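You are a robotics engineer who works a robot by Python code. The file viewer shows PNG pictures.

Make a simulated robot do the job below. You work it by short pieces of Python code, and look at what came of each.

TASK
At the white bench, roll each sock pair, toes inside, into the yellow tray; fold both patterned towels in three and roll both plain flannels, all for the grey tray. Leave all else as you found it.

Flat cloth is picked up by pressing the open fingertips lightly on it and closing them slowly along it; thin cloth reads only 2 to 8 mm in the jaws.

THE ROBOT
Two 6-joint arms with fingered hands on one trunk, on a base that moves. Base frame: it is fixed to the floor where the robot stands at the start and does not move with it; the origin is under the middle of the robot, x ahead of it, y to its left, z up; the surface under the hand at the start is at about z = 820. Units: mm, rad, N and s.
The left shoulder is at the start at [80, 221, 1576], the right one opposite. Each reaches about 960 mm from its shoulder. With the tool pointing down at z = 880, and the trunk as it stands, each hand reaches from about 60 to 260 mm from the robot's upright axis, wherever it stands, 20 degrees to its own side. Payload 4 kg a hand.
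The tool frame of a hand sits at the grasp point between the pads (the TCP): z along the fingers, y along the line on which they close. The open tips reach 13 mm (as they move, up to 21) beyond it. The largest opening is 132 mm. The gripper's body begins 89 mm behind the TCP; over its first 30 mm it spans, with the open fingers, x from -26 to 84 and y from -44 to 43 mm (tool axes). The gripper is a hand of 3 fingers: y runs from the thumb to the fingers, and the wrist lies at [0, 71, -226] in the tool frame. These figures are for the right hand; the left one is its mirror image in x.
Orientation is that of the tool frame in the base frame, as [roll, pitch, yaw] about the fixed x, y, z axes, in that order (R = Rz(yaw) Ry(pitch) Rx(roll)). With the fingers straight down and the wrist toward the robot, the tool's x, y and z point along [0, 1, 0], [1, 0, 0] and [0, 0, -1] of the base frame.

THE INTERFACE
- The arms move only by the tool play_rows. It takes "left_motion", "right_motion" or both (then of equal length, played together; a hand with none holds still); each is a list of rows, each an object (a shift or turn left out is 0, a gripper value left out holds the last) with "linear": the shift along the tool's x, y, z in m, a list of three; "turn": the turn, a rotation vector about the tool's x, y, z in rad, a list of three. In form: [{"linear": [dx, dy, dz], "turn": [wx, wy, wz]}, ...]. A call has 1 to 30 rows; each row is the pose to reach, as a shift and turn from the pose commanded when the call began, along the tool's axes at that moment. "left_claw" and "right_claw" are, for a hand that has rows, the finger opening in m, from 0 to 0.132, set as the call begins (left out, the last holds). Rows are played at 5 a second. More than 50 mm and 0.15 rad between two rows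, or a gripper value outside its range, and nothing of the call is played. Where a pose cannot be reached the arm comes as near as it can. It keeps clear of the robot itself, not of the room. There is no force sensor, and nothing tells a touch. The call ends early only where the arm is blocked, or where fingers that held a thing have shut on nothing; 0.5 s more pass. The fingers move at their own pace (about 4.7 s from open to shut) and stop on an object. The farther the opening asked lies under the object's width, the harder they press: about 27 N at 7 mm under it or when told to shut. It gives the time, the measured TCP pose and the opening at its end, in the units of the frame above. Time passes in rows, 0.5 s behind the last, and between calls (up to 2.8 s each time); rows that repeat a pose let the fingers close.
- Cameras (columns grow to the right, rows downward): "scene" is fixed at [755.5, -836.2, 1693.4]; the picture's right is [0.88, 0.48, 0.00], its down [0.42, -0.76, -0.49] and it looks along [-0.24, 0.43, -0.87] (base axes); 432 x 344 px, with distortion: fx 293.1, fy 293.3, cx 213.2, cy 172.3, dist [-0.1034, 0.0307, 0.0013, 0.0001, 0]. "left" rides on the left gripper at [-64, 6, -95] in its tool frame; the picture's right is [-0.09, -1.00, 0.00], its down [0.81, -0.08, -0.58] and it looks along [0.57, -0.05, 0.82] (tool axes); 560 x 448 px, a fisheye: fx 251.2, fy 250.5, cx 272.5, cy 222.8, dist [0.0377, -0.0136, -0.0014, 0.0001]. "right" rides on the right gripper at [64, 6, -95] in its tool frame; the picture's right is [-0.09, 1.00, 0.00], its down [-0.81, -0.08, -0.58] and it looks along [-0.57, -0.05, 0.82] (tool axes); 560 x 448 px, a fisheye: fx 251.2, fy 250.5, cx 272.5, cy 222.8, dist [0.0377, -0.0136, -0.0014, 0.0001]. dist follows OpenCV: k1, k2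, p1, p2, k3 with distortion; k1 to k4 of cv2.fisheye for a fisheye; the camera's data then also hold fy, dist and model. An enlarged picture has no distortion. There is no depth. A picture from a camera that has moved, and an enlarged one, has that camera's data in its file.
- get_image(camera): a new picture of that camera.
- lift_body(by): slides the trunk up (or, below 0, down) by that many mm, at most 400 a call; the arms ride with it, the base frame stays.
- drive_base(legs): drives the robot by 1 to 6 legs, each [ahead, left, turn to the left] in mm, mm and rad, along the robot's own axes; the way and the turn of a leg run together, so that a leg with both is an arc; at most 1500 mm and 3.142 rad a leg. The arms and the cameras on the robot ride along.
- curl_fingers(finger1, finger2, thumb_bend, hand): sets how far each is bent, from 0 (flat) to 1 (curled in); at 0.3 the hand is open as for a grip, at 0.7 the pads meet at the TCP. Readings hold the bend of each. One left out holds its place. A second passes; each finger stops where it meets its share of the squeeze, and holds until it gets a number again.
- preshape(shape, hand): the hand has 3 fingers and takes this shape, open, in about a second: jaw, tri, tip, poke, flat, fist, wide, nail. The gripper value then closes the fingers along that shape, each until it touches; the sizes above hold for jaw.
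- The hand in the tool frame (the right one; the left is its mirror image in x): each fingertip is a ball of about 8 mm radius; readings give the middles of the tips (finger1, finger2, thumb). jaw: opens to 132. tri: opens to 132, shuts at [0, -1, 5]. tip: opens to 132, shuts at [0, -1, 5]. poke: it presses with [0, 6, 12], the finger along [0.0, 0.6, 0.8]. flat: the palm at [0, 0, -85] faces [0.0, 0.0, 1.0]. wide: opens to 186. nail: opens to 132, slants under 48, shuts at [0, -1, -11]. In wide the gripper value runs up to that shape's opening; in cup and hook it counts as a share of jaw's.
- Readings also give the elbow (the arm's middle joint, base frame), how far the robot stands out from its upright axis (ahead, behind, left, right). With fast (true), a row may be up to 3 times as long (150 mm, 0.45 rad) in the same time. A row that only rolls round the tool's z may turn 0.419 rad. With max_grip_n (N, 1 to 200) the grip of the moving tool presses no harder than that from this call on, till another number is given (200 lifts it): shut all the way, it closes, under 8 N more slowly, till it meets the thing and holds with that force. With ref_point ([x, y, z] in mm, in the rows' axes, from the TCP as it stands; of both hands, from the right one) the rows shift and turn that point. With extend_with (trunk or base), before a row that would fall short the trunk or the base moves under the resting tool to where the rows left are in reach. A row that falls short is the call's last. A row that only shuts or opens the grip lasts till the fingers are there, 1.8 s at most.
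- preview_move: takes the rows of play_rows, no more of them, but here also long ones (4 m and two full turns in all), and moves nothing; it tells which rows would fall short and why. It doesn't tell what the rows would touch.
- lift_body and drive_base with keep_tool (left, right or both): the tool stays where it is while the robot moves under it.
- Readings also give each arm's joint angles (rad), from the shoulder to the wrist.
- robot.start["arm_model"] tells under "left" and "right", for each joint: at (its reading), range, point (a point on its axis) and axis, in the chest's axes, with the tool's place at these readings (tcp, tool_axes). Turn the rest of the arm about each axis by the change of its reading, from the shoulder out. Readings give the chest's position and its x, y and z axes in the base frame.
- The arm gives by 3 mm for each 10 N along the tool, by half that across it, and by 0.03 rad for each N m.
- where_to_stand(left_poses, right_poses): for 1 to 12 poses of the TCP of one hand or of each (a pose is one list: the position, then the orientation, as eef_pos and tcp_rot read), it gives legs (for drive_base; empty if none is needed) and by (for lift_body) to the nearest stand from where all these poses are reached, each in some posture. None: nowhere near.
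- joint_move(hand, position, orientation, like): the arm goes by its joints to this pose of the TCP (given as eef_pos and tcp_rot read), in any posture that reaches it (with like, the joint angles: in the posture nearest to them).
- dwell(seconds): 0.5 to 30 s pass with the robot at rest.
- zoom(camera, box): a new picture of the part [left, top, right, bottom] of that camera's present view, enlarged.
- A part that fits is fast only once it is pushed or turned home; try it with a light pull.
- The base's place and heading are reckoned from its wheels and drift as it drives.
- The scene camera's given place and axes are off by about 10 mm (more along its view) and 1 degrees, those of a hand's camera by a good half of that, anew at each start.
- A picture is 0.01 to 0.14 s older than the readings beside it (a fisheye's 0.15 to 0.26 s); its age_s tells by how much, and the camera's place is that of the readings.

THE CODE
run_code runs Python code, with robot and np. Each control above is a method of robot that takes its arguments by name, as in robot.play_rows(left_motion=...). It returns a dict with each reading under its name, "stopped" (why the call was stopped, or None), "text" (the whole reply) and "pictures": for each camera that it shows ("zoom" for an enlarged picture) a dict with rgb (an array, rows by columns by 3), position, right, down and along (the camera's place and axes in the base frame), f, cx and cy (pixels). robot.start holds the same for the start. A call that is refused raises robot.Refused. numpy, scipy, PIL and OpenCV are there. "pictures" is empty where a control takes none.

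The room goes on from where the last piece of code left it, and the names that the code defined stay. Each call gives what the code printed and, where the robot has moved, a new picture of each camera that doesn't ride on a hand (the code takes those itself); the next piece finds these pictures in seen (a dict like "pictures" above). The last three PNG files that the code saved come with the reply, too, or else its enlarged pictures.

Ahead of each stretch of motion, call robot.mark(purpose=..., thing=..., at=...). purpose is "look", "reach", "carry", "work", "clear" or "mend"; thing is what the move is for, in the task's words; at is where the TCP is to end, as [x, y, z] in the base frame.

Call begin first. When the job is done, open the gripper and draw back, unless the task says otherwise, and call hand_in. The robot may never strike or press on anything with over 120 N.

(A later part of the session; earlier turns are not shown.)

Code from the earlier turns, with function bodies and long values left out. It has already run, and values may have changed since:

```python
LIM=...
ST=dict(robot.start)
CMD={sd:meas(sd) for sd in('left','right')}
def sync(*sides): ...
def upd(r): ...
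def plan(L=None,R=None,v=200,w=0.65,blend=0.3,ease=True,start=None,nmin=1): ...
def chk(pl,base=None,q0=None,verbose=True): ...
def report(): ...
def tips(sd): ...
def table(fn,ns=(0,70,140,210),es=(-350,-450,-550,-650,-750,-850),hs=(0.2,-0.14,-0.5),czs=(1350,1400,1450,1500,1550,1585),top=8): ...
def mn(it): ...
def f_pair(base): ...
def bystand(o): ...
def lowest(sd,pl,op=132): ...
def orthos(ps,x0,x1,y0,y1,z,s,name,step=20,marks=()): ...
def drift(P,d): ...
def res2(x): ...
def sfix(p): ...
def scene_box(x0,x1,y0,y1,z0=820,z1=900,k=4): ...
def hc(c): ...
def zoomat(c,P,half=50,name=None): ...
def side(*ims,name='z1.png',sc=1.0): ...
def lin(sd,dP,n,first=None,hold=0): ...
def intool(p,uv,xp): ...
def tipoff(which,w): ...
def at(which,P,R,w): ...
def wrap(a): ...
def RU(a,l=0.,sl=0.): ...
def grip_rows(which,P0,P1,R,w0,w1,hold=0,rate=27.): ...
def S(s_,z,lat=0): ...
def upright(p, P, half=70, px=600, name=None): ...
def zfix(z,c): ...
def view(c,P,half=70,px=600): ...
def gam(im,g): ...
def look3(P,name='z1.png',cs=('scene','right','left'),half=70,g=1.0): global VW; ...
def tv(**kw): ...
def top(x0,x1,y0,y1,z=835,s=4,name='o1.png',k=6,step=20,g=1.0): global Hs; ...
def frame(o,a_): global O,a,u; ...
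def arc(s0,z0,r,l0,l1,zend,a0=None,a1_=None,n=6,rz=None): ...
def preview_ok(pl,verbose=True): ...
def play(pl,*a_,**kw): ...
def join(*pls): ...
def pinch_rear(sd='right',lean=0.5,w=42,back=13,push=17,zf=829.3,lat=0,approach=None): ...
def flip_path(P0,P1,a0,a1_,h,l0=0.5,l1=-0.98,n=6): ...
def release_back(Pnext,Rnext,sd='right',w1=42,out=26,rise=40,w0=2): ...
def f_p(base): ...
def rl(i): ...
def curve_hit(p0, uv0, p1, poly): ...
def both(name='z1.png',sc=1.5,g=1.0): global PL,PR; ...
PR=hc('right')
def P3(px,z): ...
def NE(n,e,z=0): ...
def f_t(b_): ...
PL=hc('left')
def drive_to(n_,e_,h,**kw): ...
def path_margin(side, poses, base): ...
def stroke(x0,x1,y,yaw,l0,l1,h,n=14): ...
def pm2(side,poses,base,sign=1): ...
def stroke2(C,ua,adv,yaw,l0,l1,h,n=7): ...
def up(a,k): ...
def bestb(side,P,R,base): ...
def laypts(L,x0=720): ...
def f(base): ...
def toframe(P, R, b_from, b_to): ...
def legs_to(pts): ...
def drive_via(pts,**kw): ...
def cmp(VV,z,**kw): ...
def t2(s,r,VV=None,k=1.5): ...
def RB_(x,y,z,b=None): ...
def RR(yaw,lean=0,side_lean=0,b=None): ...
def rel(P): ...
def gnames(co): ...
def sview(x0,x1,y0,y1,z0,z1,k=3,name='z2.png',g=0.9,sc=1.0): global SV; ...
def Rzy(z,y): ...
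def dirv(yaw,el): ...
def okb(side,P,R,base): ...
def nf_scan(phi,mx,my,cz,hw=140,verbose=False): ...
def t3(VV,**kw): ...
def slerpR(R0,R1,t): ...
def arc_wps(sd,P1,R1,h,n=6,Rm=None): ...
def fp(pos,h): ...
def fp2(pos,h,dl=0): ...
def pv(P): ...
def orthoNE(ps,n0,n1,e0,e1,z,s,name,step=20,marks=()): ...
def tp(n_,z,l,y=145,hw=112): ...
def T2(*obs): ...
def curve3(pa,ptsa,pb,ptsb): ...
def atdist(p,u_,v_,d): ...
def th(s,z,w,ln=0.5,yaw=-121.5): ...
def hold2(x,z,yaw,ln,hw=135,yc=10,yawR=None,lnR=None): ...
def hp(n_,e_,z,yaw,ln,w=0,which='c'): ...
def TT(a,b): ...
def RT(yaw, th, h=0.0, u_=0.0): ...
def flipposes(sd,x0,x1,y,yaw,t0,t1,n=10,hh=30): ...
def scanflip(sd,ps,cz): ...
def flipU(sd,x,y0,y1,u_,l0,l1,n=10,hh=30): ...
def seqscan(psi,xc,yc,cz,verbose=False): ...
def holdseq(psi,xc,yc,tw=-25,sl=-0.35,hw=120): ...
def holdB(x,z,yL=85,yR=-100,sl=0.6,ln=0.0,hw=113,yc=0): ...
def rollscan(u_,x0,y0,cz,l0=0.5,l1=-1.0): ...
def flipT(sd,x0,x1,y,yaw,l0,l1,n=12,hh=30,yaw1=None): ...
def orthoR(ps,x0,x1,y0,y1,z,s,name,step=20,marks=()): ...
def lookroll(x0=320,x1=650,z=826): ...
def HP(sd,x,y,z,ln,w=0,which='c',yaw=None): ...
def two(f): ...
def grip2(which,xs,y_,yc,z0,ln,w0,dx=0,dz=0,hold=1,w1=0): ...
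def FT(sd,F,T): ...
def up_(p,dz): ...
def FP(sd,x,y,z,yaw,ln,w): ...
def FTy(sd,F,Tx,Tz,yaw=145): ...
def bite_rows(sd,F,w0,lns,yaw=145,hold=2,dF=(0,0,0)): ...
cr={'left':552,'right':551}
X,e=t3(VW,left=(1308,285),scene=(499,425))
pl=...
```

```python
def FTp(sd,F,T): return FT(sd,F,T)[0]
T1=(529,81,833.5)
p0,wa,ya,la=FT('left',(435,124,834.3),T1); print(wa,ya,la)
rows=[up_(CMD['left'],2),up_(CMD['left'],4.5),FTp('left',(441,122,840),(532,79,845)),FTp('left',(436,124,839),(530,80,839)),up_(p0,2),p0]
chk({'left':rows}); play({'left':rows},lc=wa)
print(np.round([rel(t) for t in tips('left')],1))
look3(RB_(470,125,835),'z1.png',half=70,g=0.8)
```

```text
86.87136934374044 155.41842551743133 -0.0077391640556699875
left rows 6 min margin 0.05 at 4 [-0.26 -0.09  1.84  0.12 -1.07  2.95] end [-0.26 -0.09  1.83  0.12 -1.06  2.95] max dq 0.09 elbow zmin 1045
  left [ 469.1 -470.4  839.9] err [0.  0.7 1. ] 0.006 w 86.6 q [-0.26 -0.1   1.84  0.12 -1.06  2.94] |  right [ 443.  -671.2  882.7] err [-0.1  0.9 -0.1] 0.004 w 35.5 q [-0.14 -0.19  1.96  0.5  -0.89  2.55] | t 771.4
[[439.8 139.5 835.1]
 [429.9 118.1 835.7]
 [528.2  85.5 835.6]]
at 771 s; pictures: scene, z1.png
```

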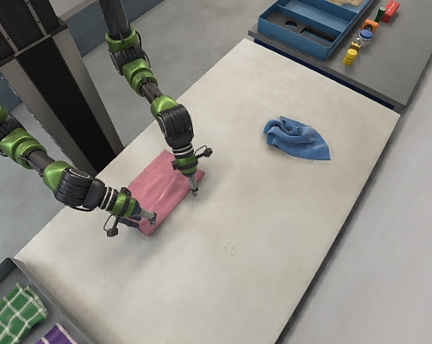

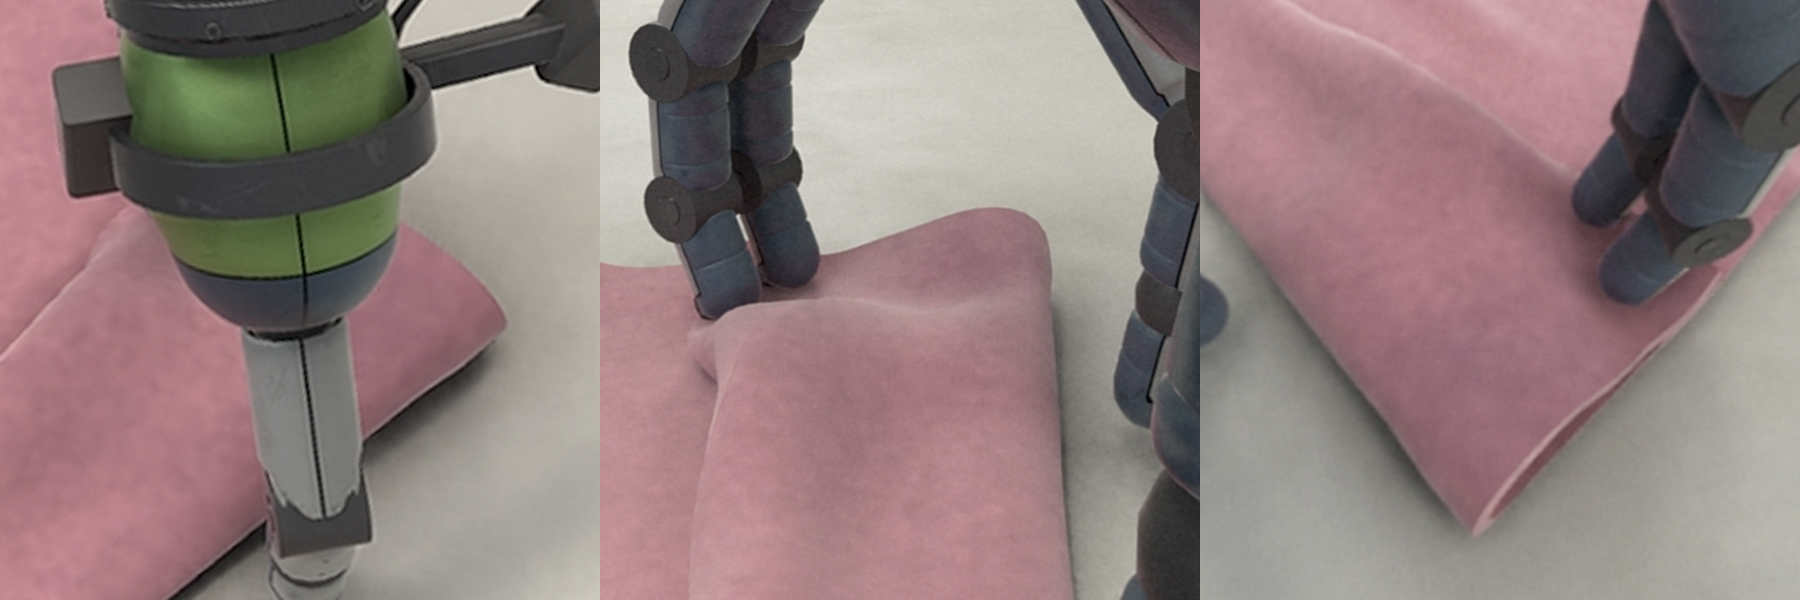

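```python
n=11; rows=[]
for i in range(1,n+1):
    f=i/n; rows.append(FTp('left',(435+53*f,124-2*f,835.0),(529-3*f,81+22*f,833.5+1.5*f)))
wb=FT('left',(488,122,835),(526,103,835))[1]; print(wb)
rows.append(rows[-1]); chk({'left':rows}); play({'left':rows},lc=wb)
print(np.round([rel(t) for t in tips('left')],1))
lookroll(z=828)
look3(RB_(485,125,840),'z3.png',half=70,g=0.8)
```

```text
25.985291572496003
left rows 12 min margin 0.05 at 0 [-0.26 -0.09  1.83  0.12 -1.07  2.95] end [-0.21 -0.04  1.78  0.18 -1.06  2.86] max dq 0.01 elbow zmin 1045
  left [ 496.1 -466.6  841. ] err [0.4 0.6 1. ] 0.005 w 13.7 q [-0.22 -0.04  1.79  0.18 -1.06  2.86] |  right [ 443.1 -671.2  882.8] err [-0.   0.9  0. ] 0.004 w 35.5 q [-0.14 -0.19  1.96  0.5  -0.89  2.55] | t 774.0
[[499.4 134.5 836.1]
 [489.4 111.8 836. ]
 [518.9 111.1 838.5]]
(695, 743, 3)
at 774 s; pictures: scene, z1.png, z2.png, z3.png
```

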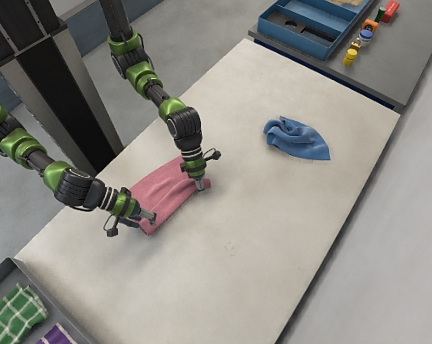

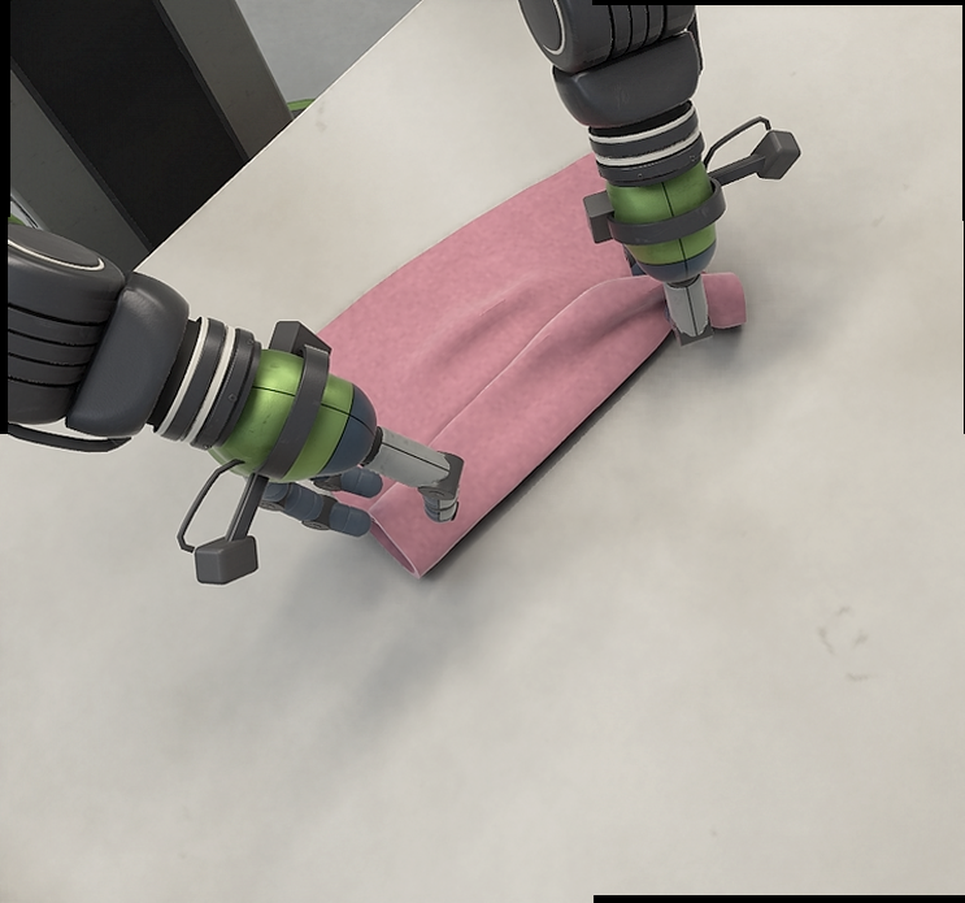

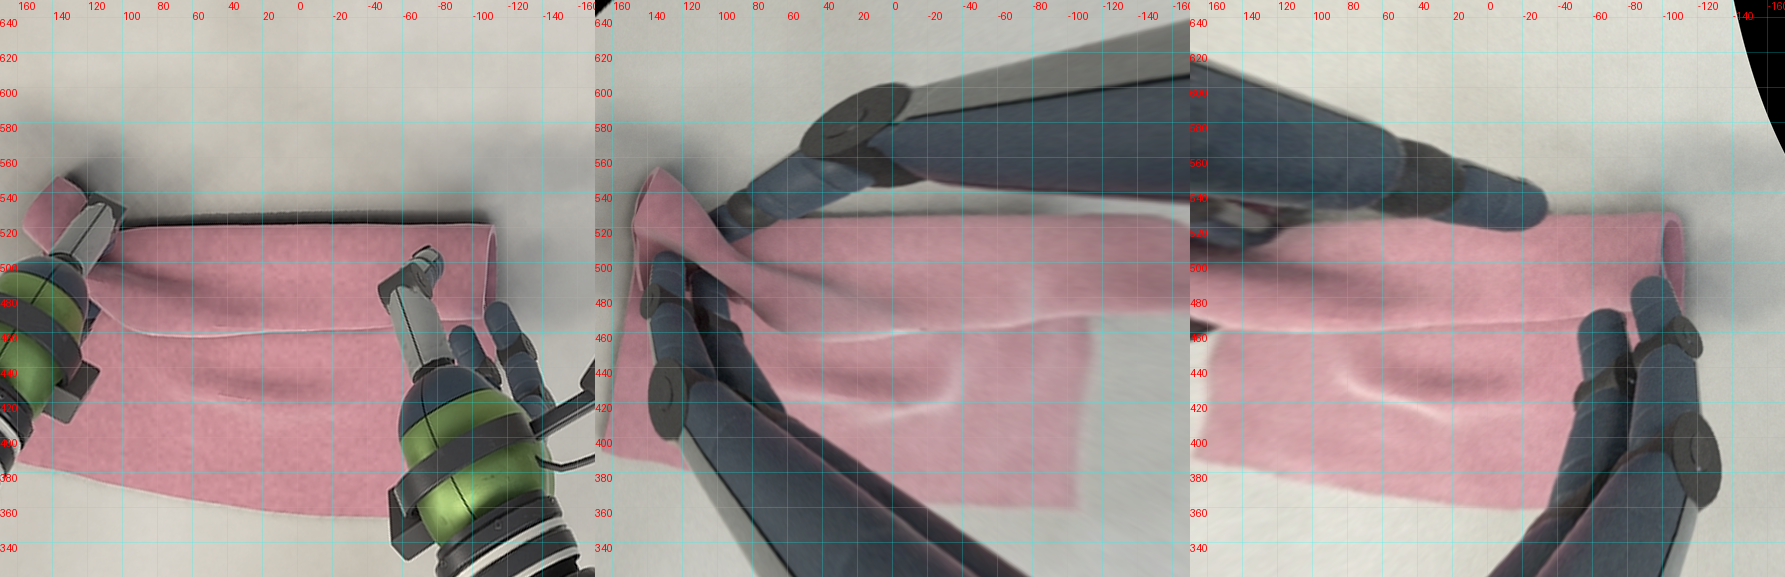

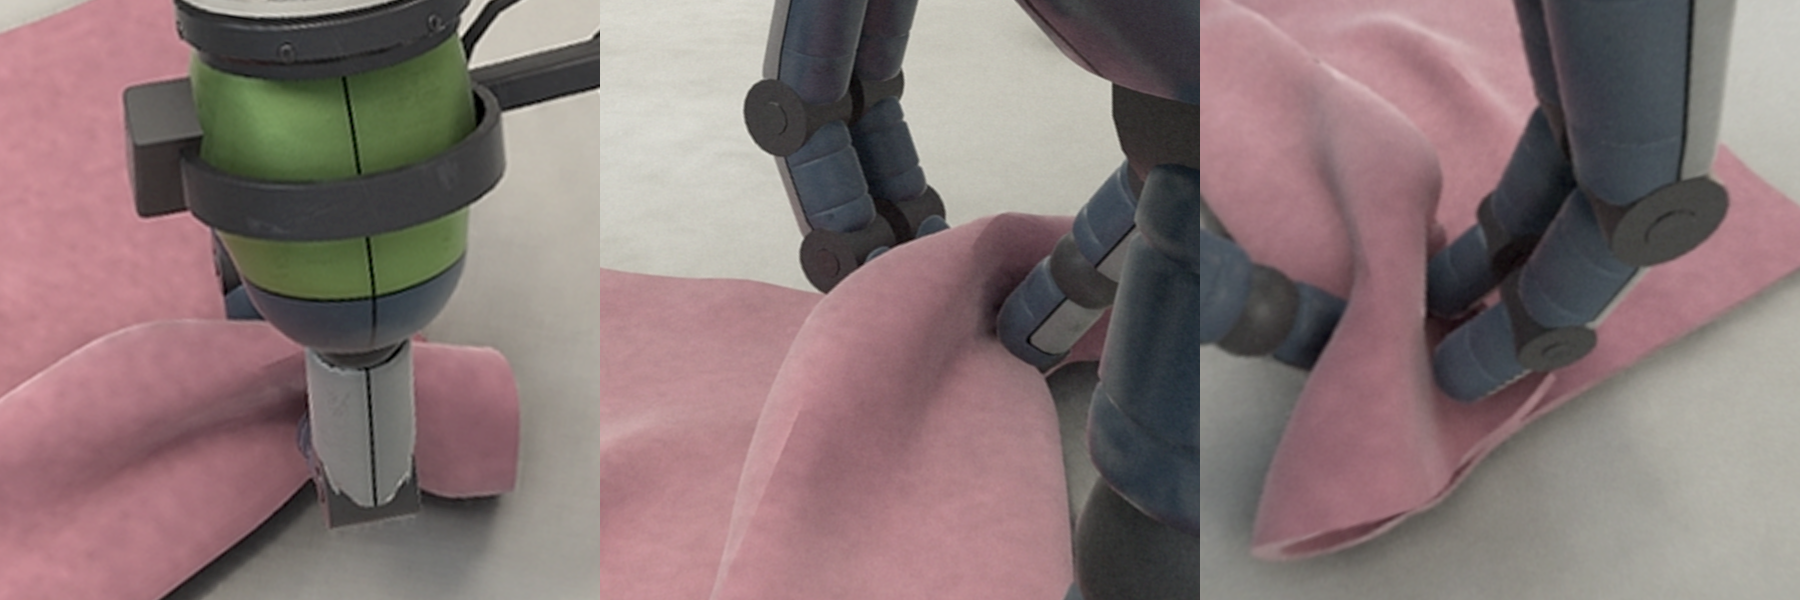

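```python
print(LIM)
b=tuple(ST['robot x, y, heading'])
for (x,z,ln,yaw) in [(400,832,0,150),(420,832,0,150),(400,832,0,145),(400,950,0.3,145),(400,1080,0.5,145),(400,1080,0.8,140),(400,1080,0.8,130),(450,1080,0.6,140),(450,1080,0.3,140),(500,1000,0.5,145),(560,930,0.5,145),(620,890,0.5,145),(640,880,0.7,145),(660,880,0.9,145)]:
    out=[]
    for cz in (1422,1500,1580):
        p=HP('left',x,118,z,ln,yaw=yaw); r=bestb('left',p[0],p[1],(*b,cz)); out.append(r)
    print(x,z,ln,yaw,[ (np.round(o[0],2),np.round(o[1],2)) if o is not None and hasattr(o,'__len__') else o for o in out])
```

```text
[[-1.8675   1.8675 ]
 [-1.15192  2.16421]
 [ 0.03491  2.56563]
 [-2.86234  2.86234]
 [-2.00713  2.00713]
 [-3.00197  3.00197]]
400 832 0 150 [np.float64(0.1654055218135171), np.float64(0.2246941673231535), np.float64(0.31969850677041656)]
420 832 0 150 [np.float64(0.18289122568712557), np.float64(0.2451347716700205), np.float64(0.3450959912826206)]
400 832 0 145 [np.float64(0.2857256288688106), np.float64(0.3650739743815907), np.float64(0.4877291854525323)]
400 950 0.3 145 [np.float64(0.2097785620493693), np.float64(0.4198228524863912), np.float64(0.6681556019265926)]
400 1080 0.5 145 [np.float64(-0.08171369741168455), np.float64(0.0971069728096352), np.float64(0.31195769578587296)]
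400 1080 0.8 140 [np.float64(0.013848109631672045), np.float64(0.22121107179619948), np.float64(0.46048868754614514)]
400 1080 0.8 130 [np.float64(0.07437594302287831), np.float64(0.27326000474540413), np.float64(0.5073361014835998)]
450 1080 0.6 140 [np.float64(0.061981397860578546), np.float64(0.2341737861490305), np.float64(0.44570545095248937)]
450 1080 0.3 140 [np.float64(0.08164766339109164), np.float64(0.21693734579343538), np.float64(0.3976759118624944)]
500 1000 0.5 145 [np.float64(0.3156148697785701), np.float64(0.5045705490368055), np.float64(0.7371064324714482)]
560 930 0.5 145 [np.float64(0.631792810660357), np.float64(0.850279009196685), np.float64(1.086807389081822)]
620 890 0.5 145 [np.float64(0.7788890344660975), np.float64(1.069605112076989), np.float64(0.8403755803164245)]
640 880 0.7 145 [np.float64(1.0419575201640532), np.float64(1.0149331242701627), np.float64(0.5472297660048256)]
660 880 0.9 145 [np.float64(1.083987920385793), np.float64(0.7888320684228641), -1]
at 774 s; pictures: none, as the robot has not moved
```

```python
robot.mark(purpose='mend',thing='pink flannel',at=list(map(float,RB_(505,115,925))))
upd(robot.lift_body(by=85)); sync(); report(); print(ST['chest position'])
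lookroll(z=824)
```

```text
left [ 495.7 -466.7  924.5] err [0. 0. 0.] 0.000 w 24.2 q [-0.22 -0.04  1.78  0.18 -1.06  2.86] |  right [ 442.7 -671.3  967.3] err [0. 0. 0.] 0.000 w 35.5 q [-0.14 -0.19  1.96  0.5  -0.89  2.55] | t 775.6
[-15.9, -461.0, 1507.3]
(695, 743, 3)
at 776 s; pictures: scene, z1.png, z3.png, z2.png
```

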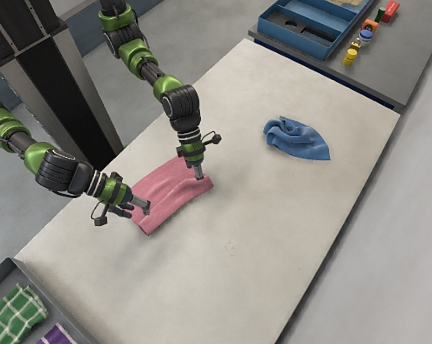

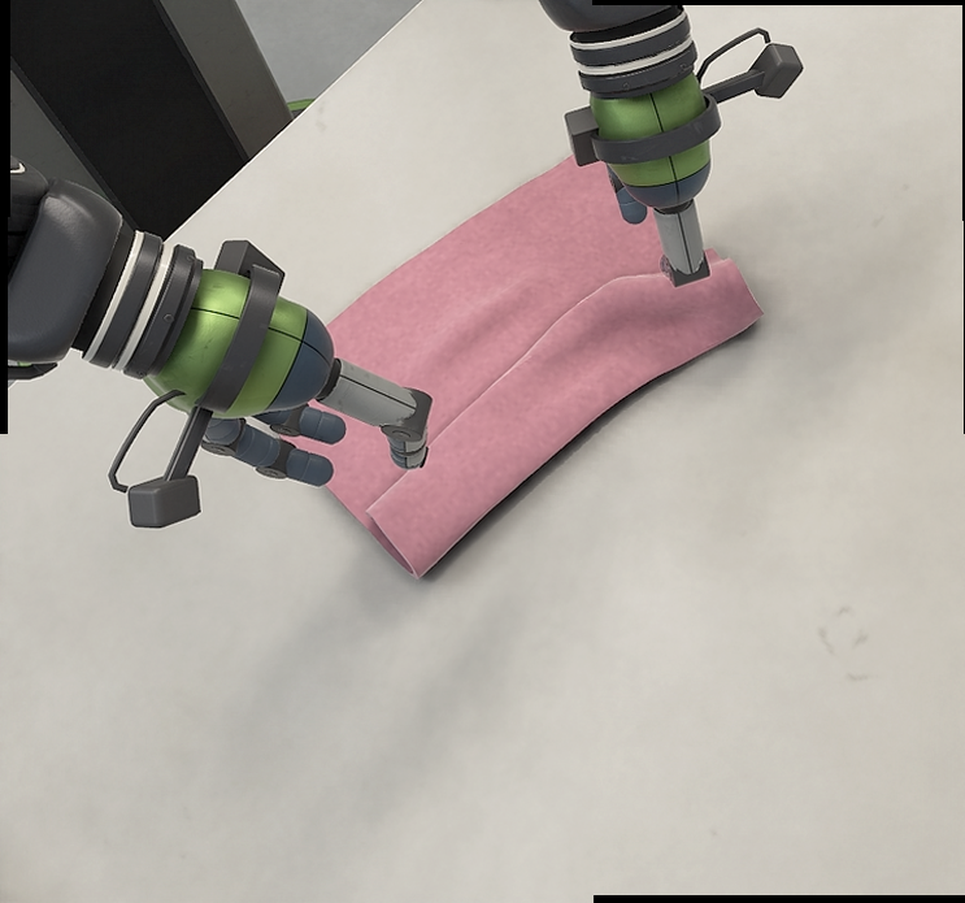

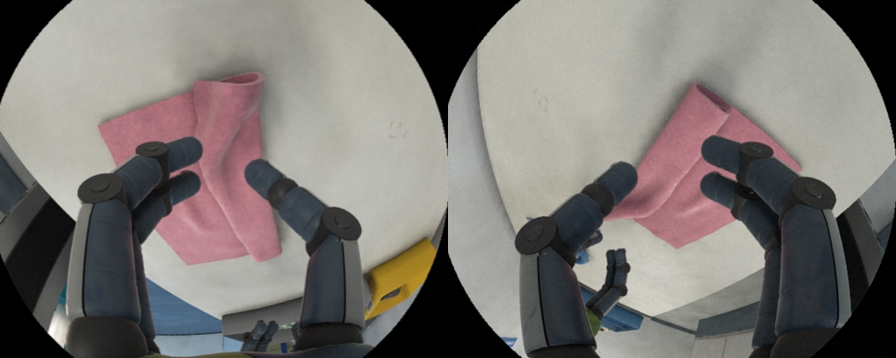

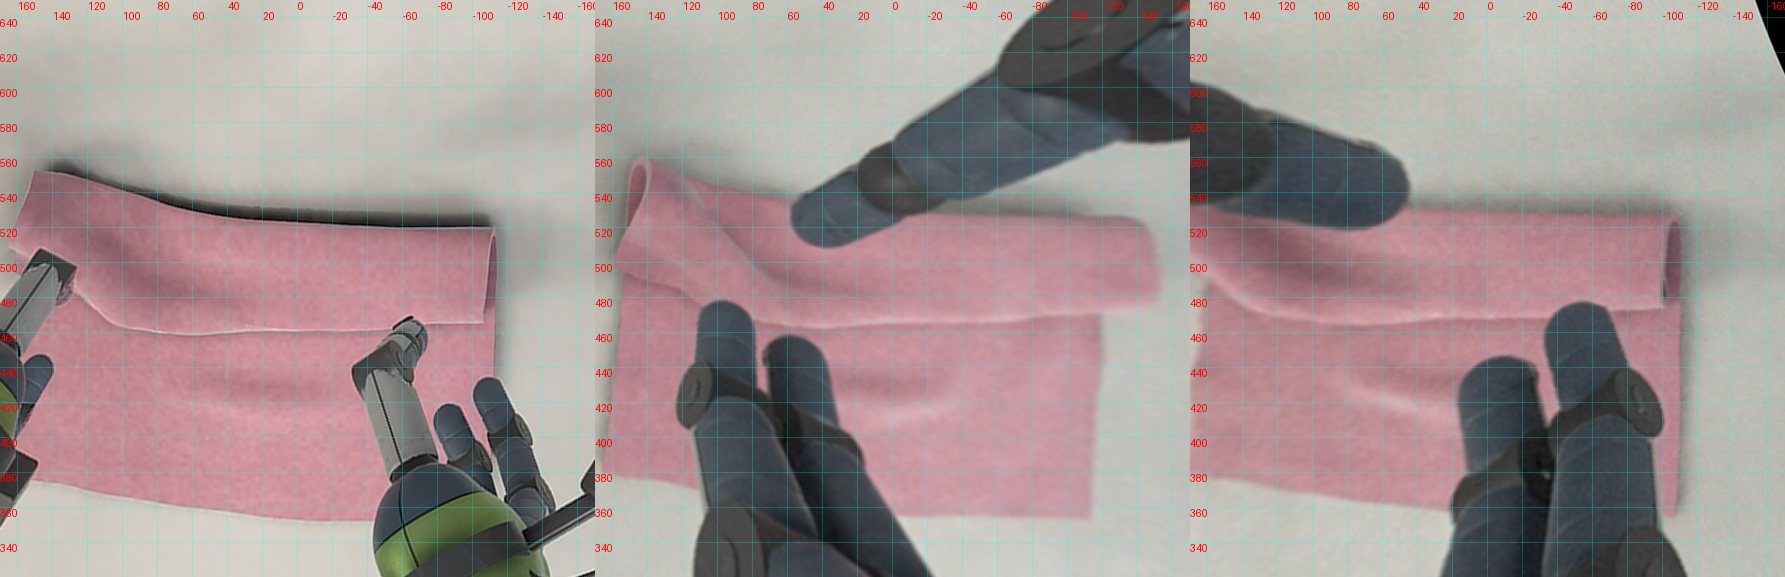

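```python
YP=154
PC={'left':(409,141),'right':(389,-88)}
robot.mark(purpose='reach',thing='pink flannel',at=list(map(float,RB_(399,26,836))))
pl=plan(**two(lambda sd,s_:[HP(sd,PC[sd][0]+15,PC[sd][1],885,0.0,yaw=YP-2),HP(sd,*PC[sd],852,0.0,yaw=YP),HP(sd,*PC[sd],836,0.0,yaw=YP)]),v=110,w=0.5)
chk(pl); play(pl,lc=28,rc=28)
for sd in cr: print(sd, np.round([rel(t) for t in tips(sd)],1))
both('z3.png',0.8); orthoR([PL,PR],320,520,-170,200,824,2.2,'z2.png')
```

```text
left rows 11 min margin 0.14 at 0 [-0.21 -0.05  1.78  0.18 -1.06  2.86] end [-0.2  -0.29  1.77  0.22 -0.81  2.79] max dq 0.06 elbow zmin 1130
right rows 11 min margin -0.04 at 9 [-0.38 -0.31  1.79  0.07 -0.79  3.04] end [-0.38 -0.31  1.78  0.07 -0.78  3.04] max dq 0.07 elbow zmin 1132
right hand would fall short: row 9, 10, 11 (row 9: joint 6 at its end (1 is at the shoulder); short by 10.0 mm and 0.017 rad; no clear posture reaches the last pose from here; it does with the base 100.0 mm ahead and 0.0 to the left; it does with the tool turned by [0.052, -0.262, 0.0] rad about the base axes; with extend_with the robot looks for a place from which the rows are in reach)
left fingertips at the last pose, as now bent (base frame): [[398.0, -398.0, 837.0], [383.0, -416.0, 837.0], [423.0, -434.0, 837.0]]
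right fingertips at the last pose, as now bent (base frame): [[312.0, -656.0, 836.0], [307.0, -633.0, 836.0], [359.0, -633.0, 837.0]]
Traceback (most recent call last):
  File "code311", line 5, in <module>
    chk(pl); play(pl,lc=28,rc=28)
             ~~~~^^^^^^^^^^^^^^^^
  File "code47", line 11, in play
    if not preview_ok(pl): raise RuntimeError('preview')
                           ^^^^^^^^^^^^^^^^^^^^^^^^^^^^^
RuntimeError: preview
at 776 s; pictures: scene
```

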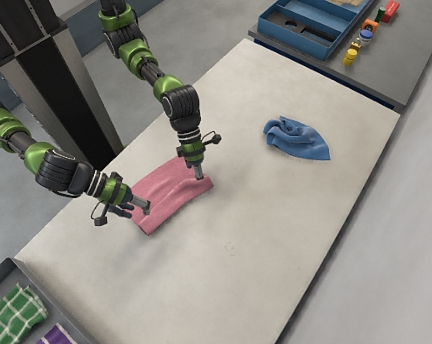

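```python
YPs={'left':155,'right':149}
PC={'left':(410,141),'right':(388,-87)}
pl=plan(**two(lambda sd,s_:[HP(sd,PC[sd][0]+15,PC[sd][1],885,0.02,yaw=YPs[sd]-2),HP(sd,*PC[sd],852,0.0,yaw=YPs[sd]),HP(sd,*PC[sd],836,0.0,yaw=YPs[sd])]),v=110,w=0.5)
chk(pl); play(pl,lc=28,rc=28)
for sd in cr: print(sd, np.round([rel(t) for t in tips(sd)],1))
both('z3.png',0.8); orthoR([PL,PR],320,520,-170,200,824,2.2,'z2.png')
```

```text
left rows 11 min margin 0.14 at 0 [-0.21 -0.05  1.78  0.18 -1.06  2.86] end [-0.21 -0.29  1.77  0.21 -0.8   2.82] max dq 0.05 elbow zmin 1130
right rows 11 min margin 0.11 at 8 [-0.36 -0.31  1.83  0.16 -0.83  2.9 ] end [-0.36 -0.31  1.78  0.16 -0.79  2.89] max dq 0.05 elbow zmin 1132
  left [ 407.8 -420.3  842.1] err [0.5 0.5 1.1] 0.002 w 26.2 q [-0.2  -0.29  1.77  0.21 -0.81  2.81] |  right [ 333.4 -637.5  840.9] err [ 1.  -0.2 -0.1] 0.003 w 27.4 q [-0.37 -0.31  1.78  0.14 -0.78  2.91] | t 778.3
left [[395.7 161.9 837.3]
 [385.6 140.3 837.1]
 [431.1 132.2 837.9]]
right [[ 376.8 -108.2  835.6]
 [ 364.3  -88.3  835.7]
 [ 408.8  -75.1  836.9]]
at 778 s; pictures: scene, z3.png, z2.png
```

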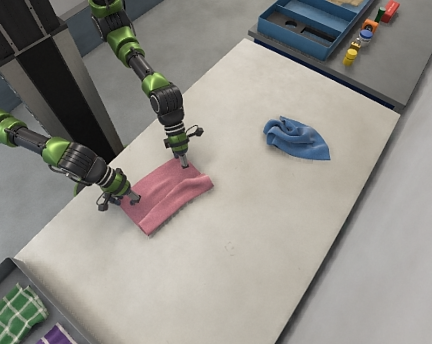

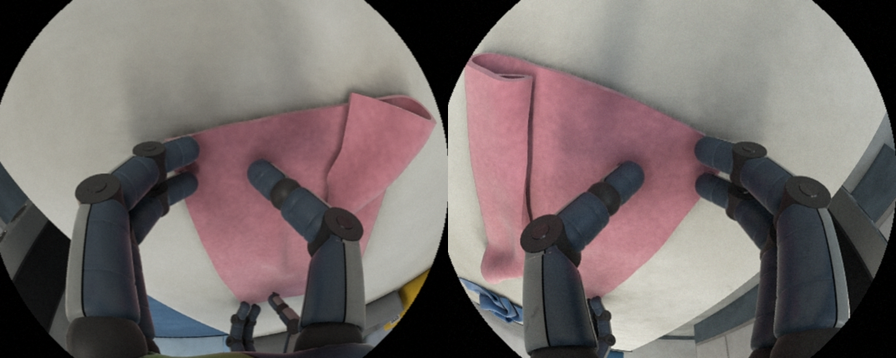

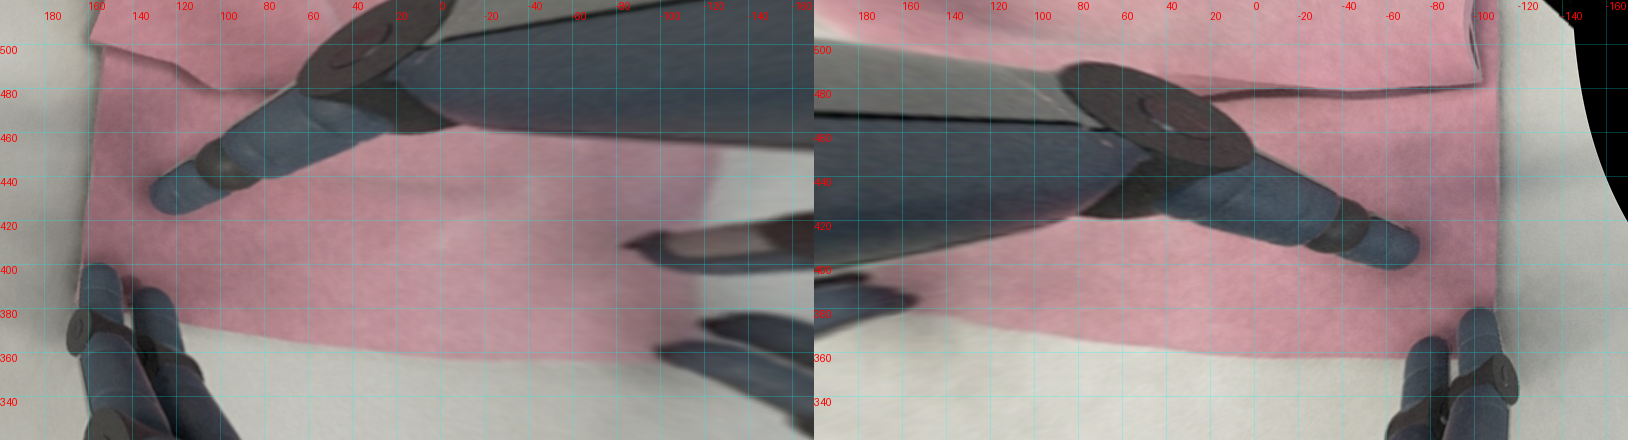

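```python
PC={'left':(413,138),'right':(392,-84)}
rows={sd:[HP(sd,*PC[sd],834.5,0,yaw=YPs[sd]),HP(sd,*PC[sd],831.5,0,yaw=YPs[sd]),HP(sd,*PC[sd],830.3,0,yaw=YPs[sd])] for sd in cr}
play(rows)
for sd in cr: print(sd, np.round([rel(t) for t in tips(sd)],1))
rows={sd:[rows[sd][-1]]*7 for sd in cr}
play(rows,lc=0,rc=0)
for sd in cr: print(sd, np.round([rel(t) for t in tips(sd)],1))
look3(RB_(395,-85,832),'z1.png',half=55,g=0.8)
look3(RB_(415,138,832),'z2.png',half=55,g=0.8); both('z3.png',0.8)
```

```text
left [ 409.7 -424.   837.5] err [0.1 0.4 2.2] 0.003 w 28.6 q [-0.21 -0.28  1.74  0.21 -0.79  2.82] |  right [ 337.7 -635.5  837. ] err [ 0.7 -0.2  1.7] 0.003 w 28.1 q [-0.38 -0.3   1.76  0.14 -0.77  2.92] | t 779.4
left [[398.4 158.8 832.7]
 [388.3 137.1 832.5]
 [434.4 128.3 833.2]]
right [[ 380.5 -105.3  831.7]
 [ 368.1  -85.3  831.8]
 [ 412.5  -72.2  833. ]]
  left [ 409.9 -424.4  837.7] err [0.3 0.  2.4] 0.002 w 0.0 q [-0.22 -0.28  1.75  0.21 -0.79  2.82] |  right [ 338.2 -635.   837.3] err [1.2 0.3 2. ] 0.004 w 0.0 q [-0.38 -0.3   1.76  0.14 -0.77  2.92] | t 782.7
left [[415.2 151.1 832.3]
 [405.  129.2 832.9]
 [422.3 133.7 834.1]]
right [[395.4 -96.5 830.9]
 [387.4 -73.1 834.7]
 [398.9 -79.7 835.2]]
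at 783 s; pictures: scene, z1.png, z2.png, z3.png
```

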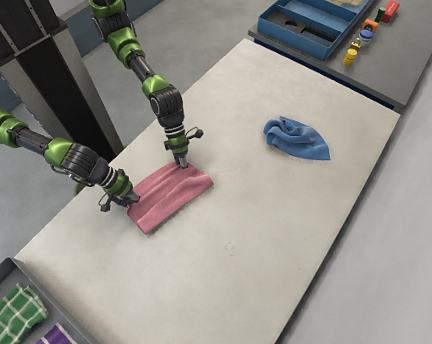

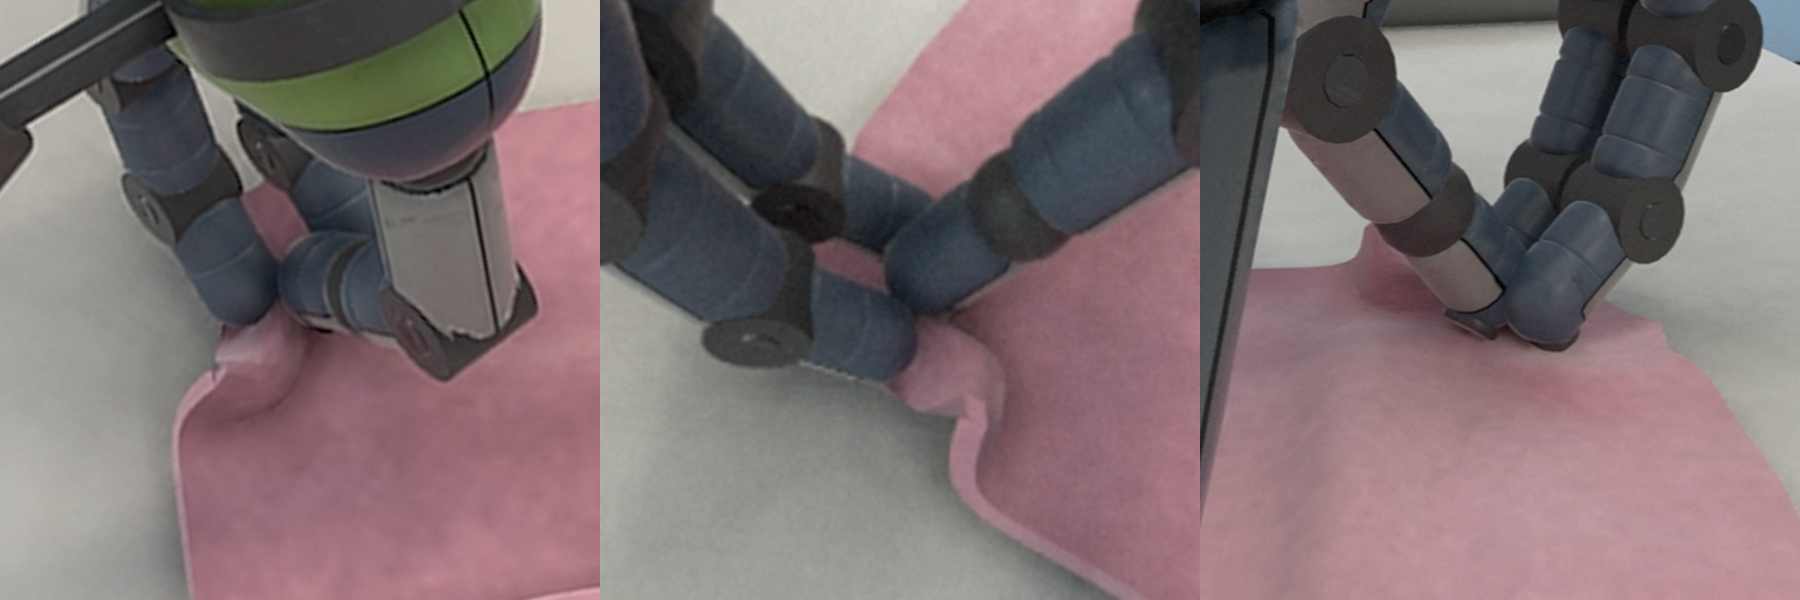

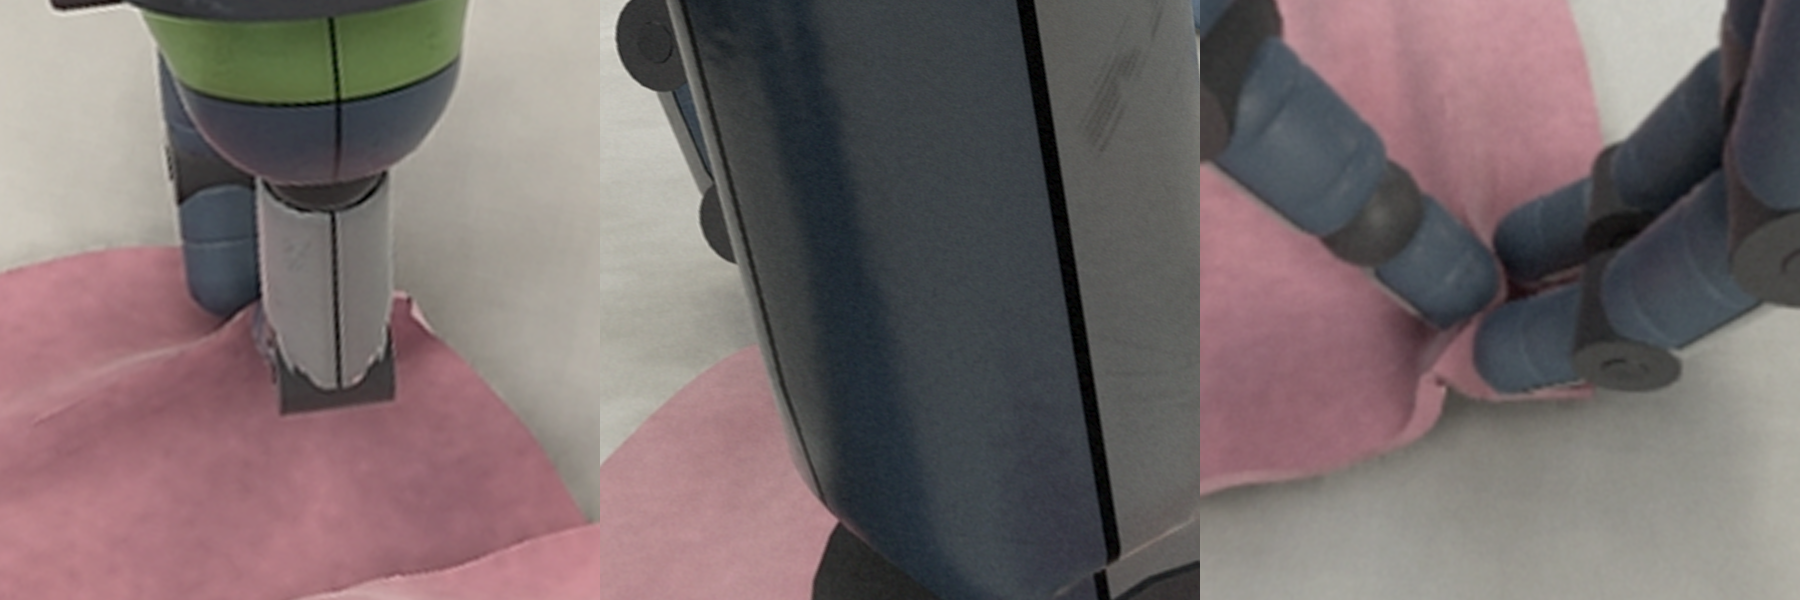

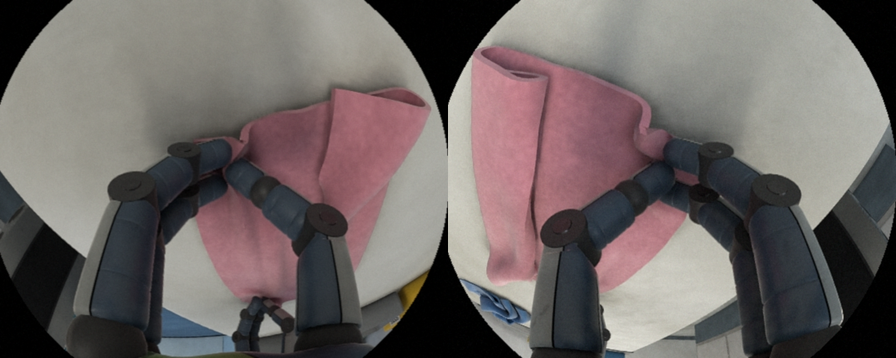

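```python
robot.mark(purpose='work',thing='pink flannel',at=list(map(float,RB_(420,22,890))))
pl=plan(L=[HP('left',414,138,850,0.05,yaw=154),HP('left',420,135,890,0.3,yaw=149)],R=[HP('right',396,-85,850,0.05,yaw=148),HP('right',415,-90,890,0.3,yaw=147)],v=70,w=0.5)
chk(pl); play(pl)
lookroll(z=850)
```

```text
left rows 8 min margin 0.18 at 0 [-0.21 -0.28  1.74  0.21 -0.79  2.82] end [-0.09 -0.42  1.93  0.64 -0.66  2.36] max dq 0.11 elbow zmin 1136
right rows 8 min margin 0.12 at 0 [-0.36 -0.29  1.76  0.17 -0.78  2.89] end [-0.23 -0.41  1.92  0.52 -0.6   2.51] max dq 0.09 elbow zmin 1137
  left [ 414.8 -427.4  896.1] err [0.2 0.5 1.3] 0.006 w 0.0 q [-0.09 -0.42  1.93  0.65 -0.67  2.34] |  right [ 356.7 -646.9  895.2] err [0.1 0.1 0.4] 0.007 w 0.0 q [-0.25 -0.42  1.93  0.49 -0.6   2.55] | t 784.9
(695, 743, 3)
at 785 s; pictures: scene, z1.png, z3.png, z2.png
```

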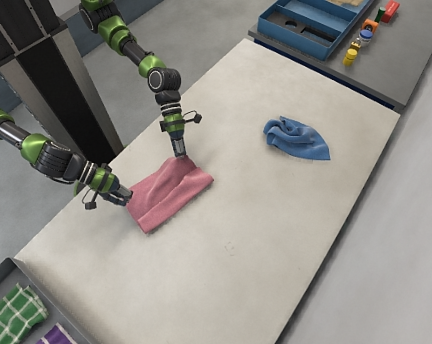

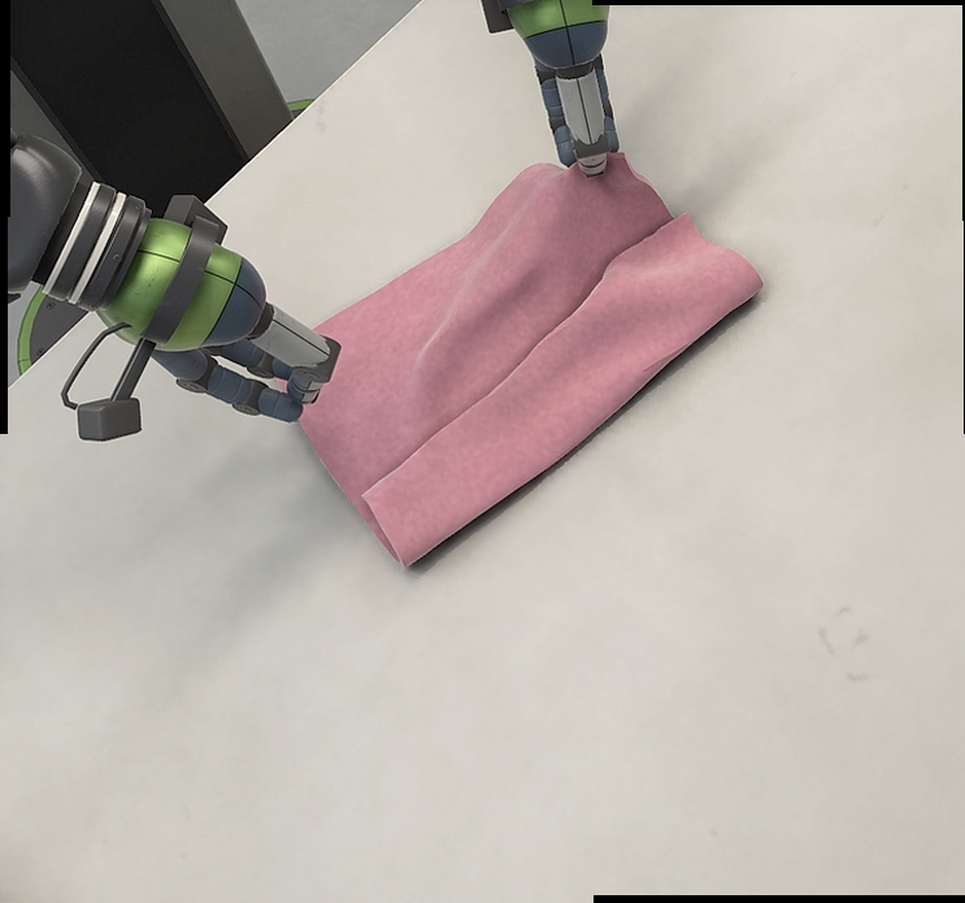

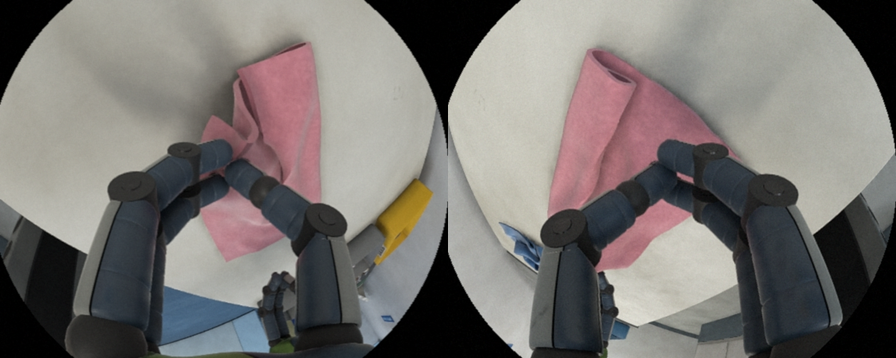

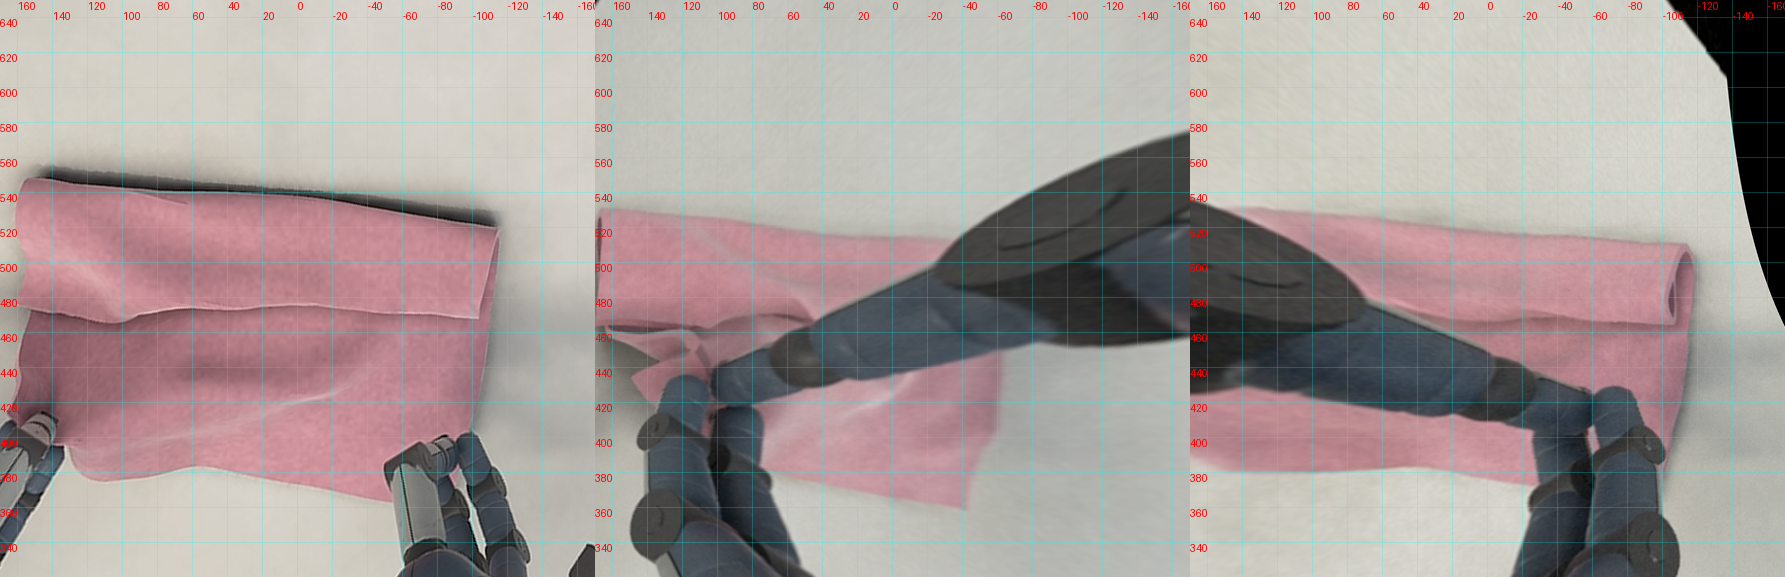

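```python
robot.mark(purpose='mend',thing='pink flannel',at=list(map(float,RB_(398,-76,836))))
pl=plan(R=[HP('right',404,-80,865,0.05,yaw=147),HP('right',399,-76,842,0.0,yaw=147)],v=45,w=0.4)
chk(pl); play(pl,rc=40)
print(np.round([rel(t) for t in tips('right')],1))
both('z3.png',0.8); orthoR([PL,PR],320,520,-170,200,824,2.2,'z2.png'); look3(RB_(395,-80,826),'z1.png',half=60,g=0.8)
```

```text
right rows 9 min margin 0.14 at 8 [-0.38 -0.27  1.77  0.18 -0.82  2.87] end [-0.38 -0.27  1.77  0.18 -0.82  2.87] max dq 0.09 elbow zmin 1135
  left [ 414.9 -427.4  895.8] err [0.3 0.5 1. ] 0.006 w 0.0 q [-0.09 -0.42  1.93  0.65 -0.67  2.34] |  right [ 346.4 -629.3  847.6] err [ 0.7 -0.1  0.6] 0.005 w 40.8 q [-0.39 -0.28  1.78  0.16 -0.81  2.89] | t 787.2
[[ 383.  -101.9  843.1]
 [ 369.7  -81.9  842.4]
 [ 423.8  -61.7  843.7]]
at 787 s; pictures: scene, z3.png, z2.png, z1.png
```

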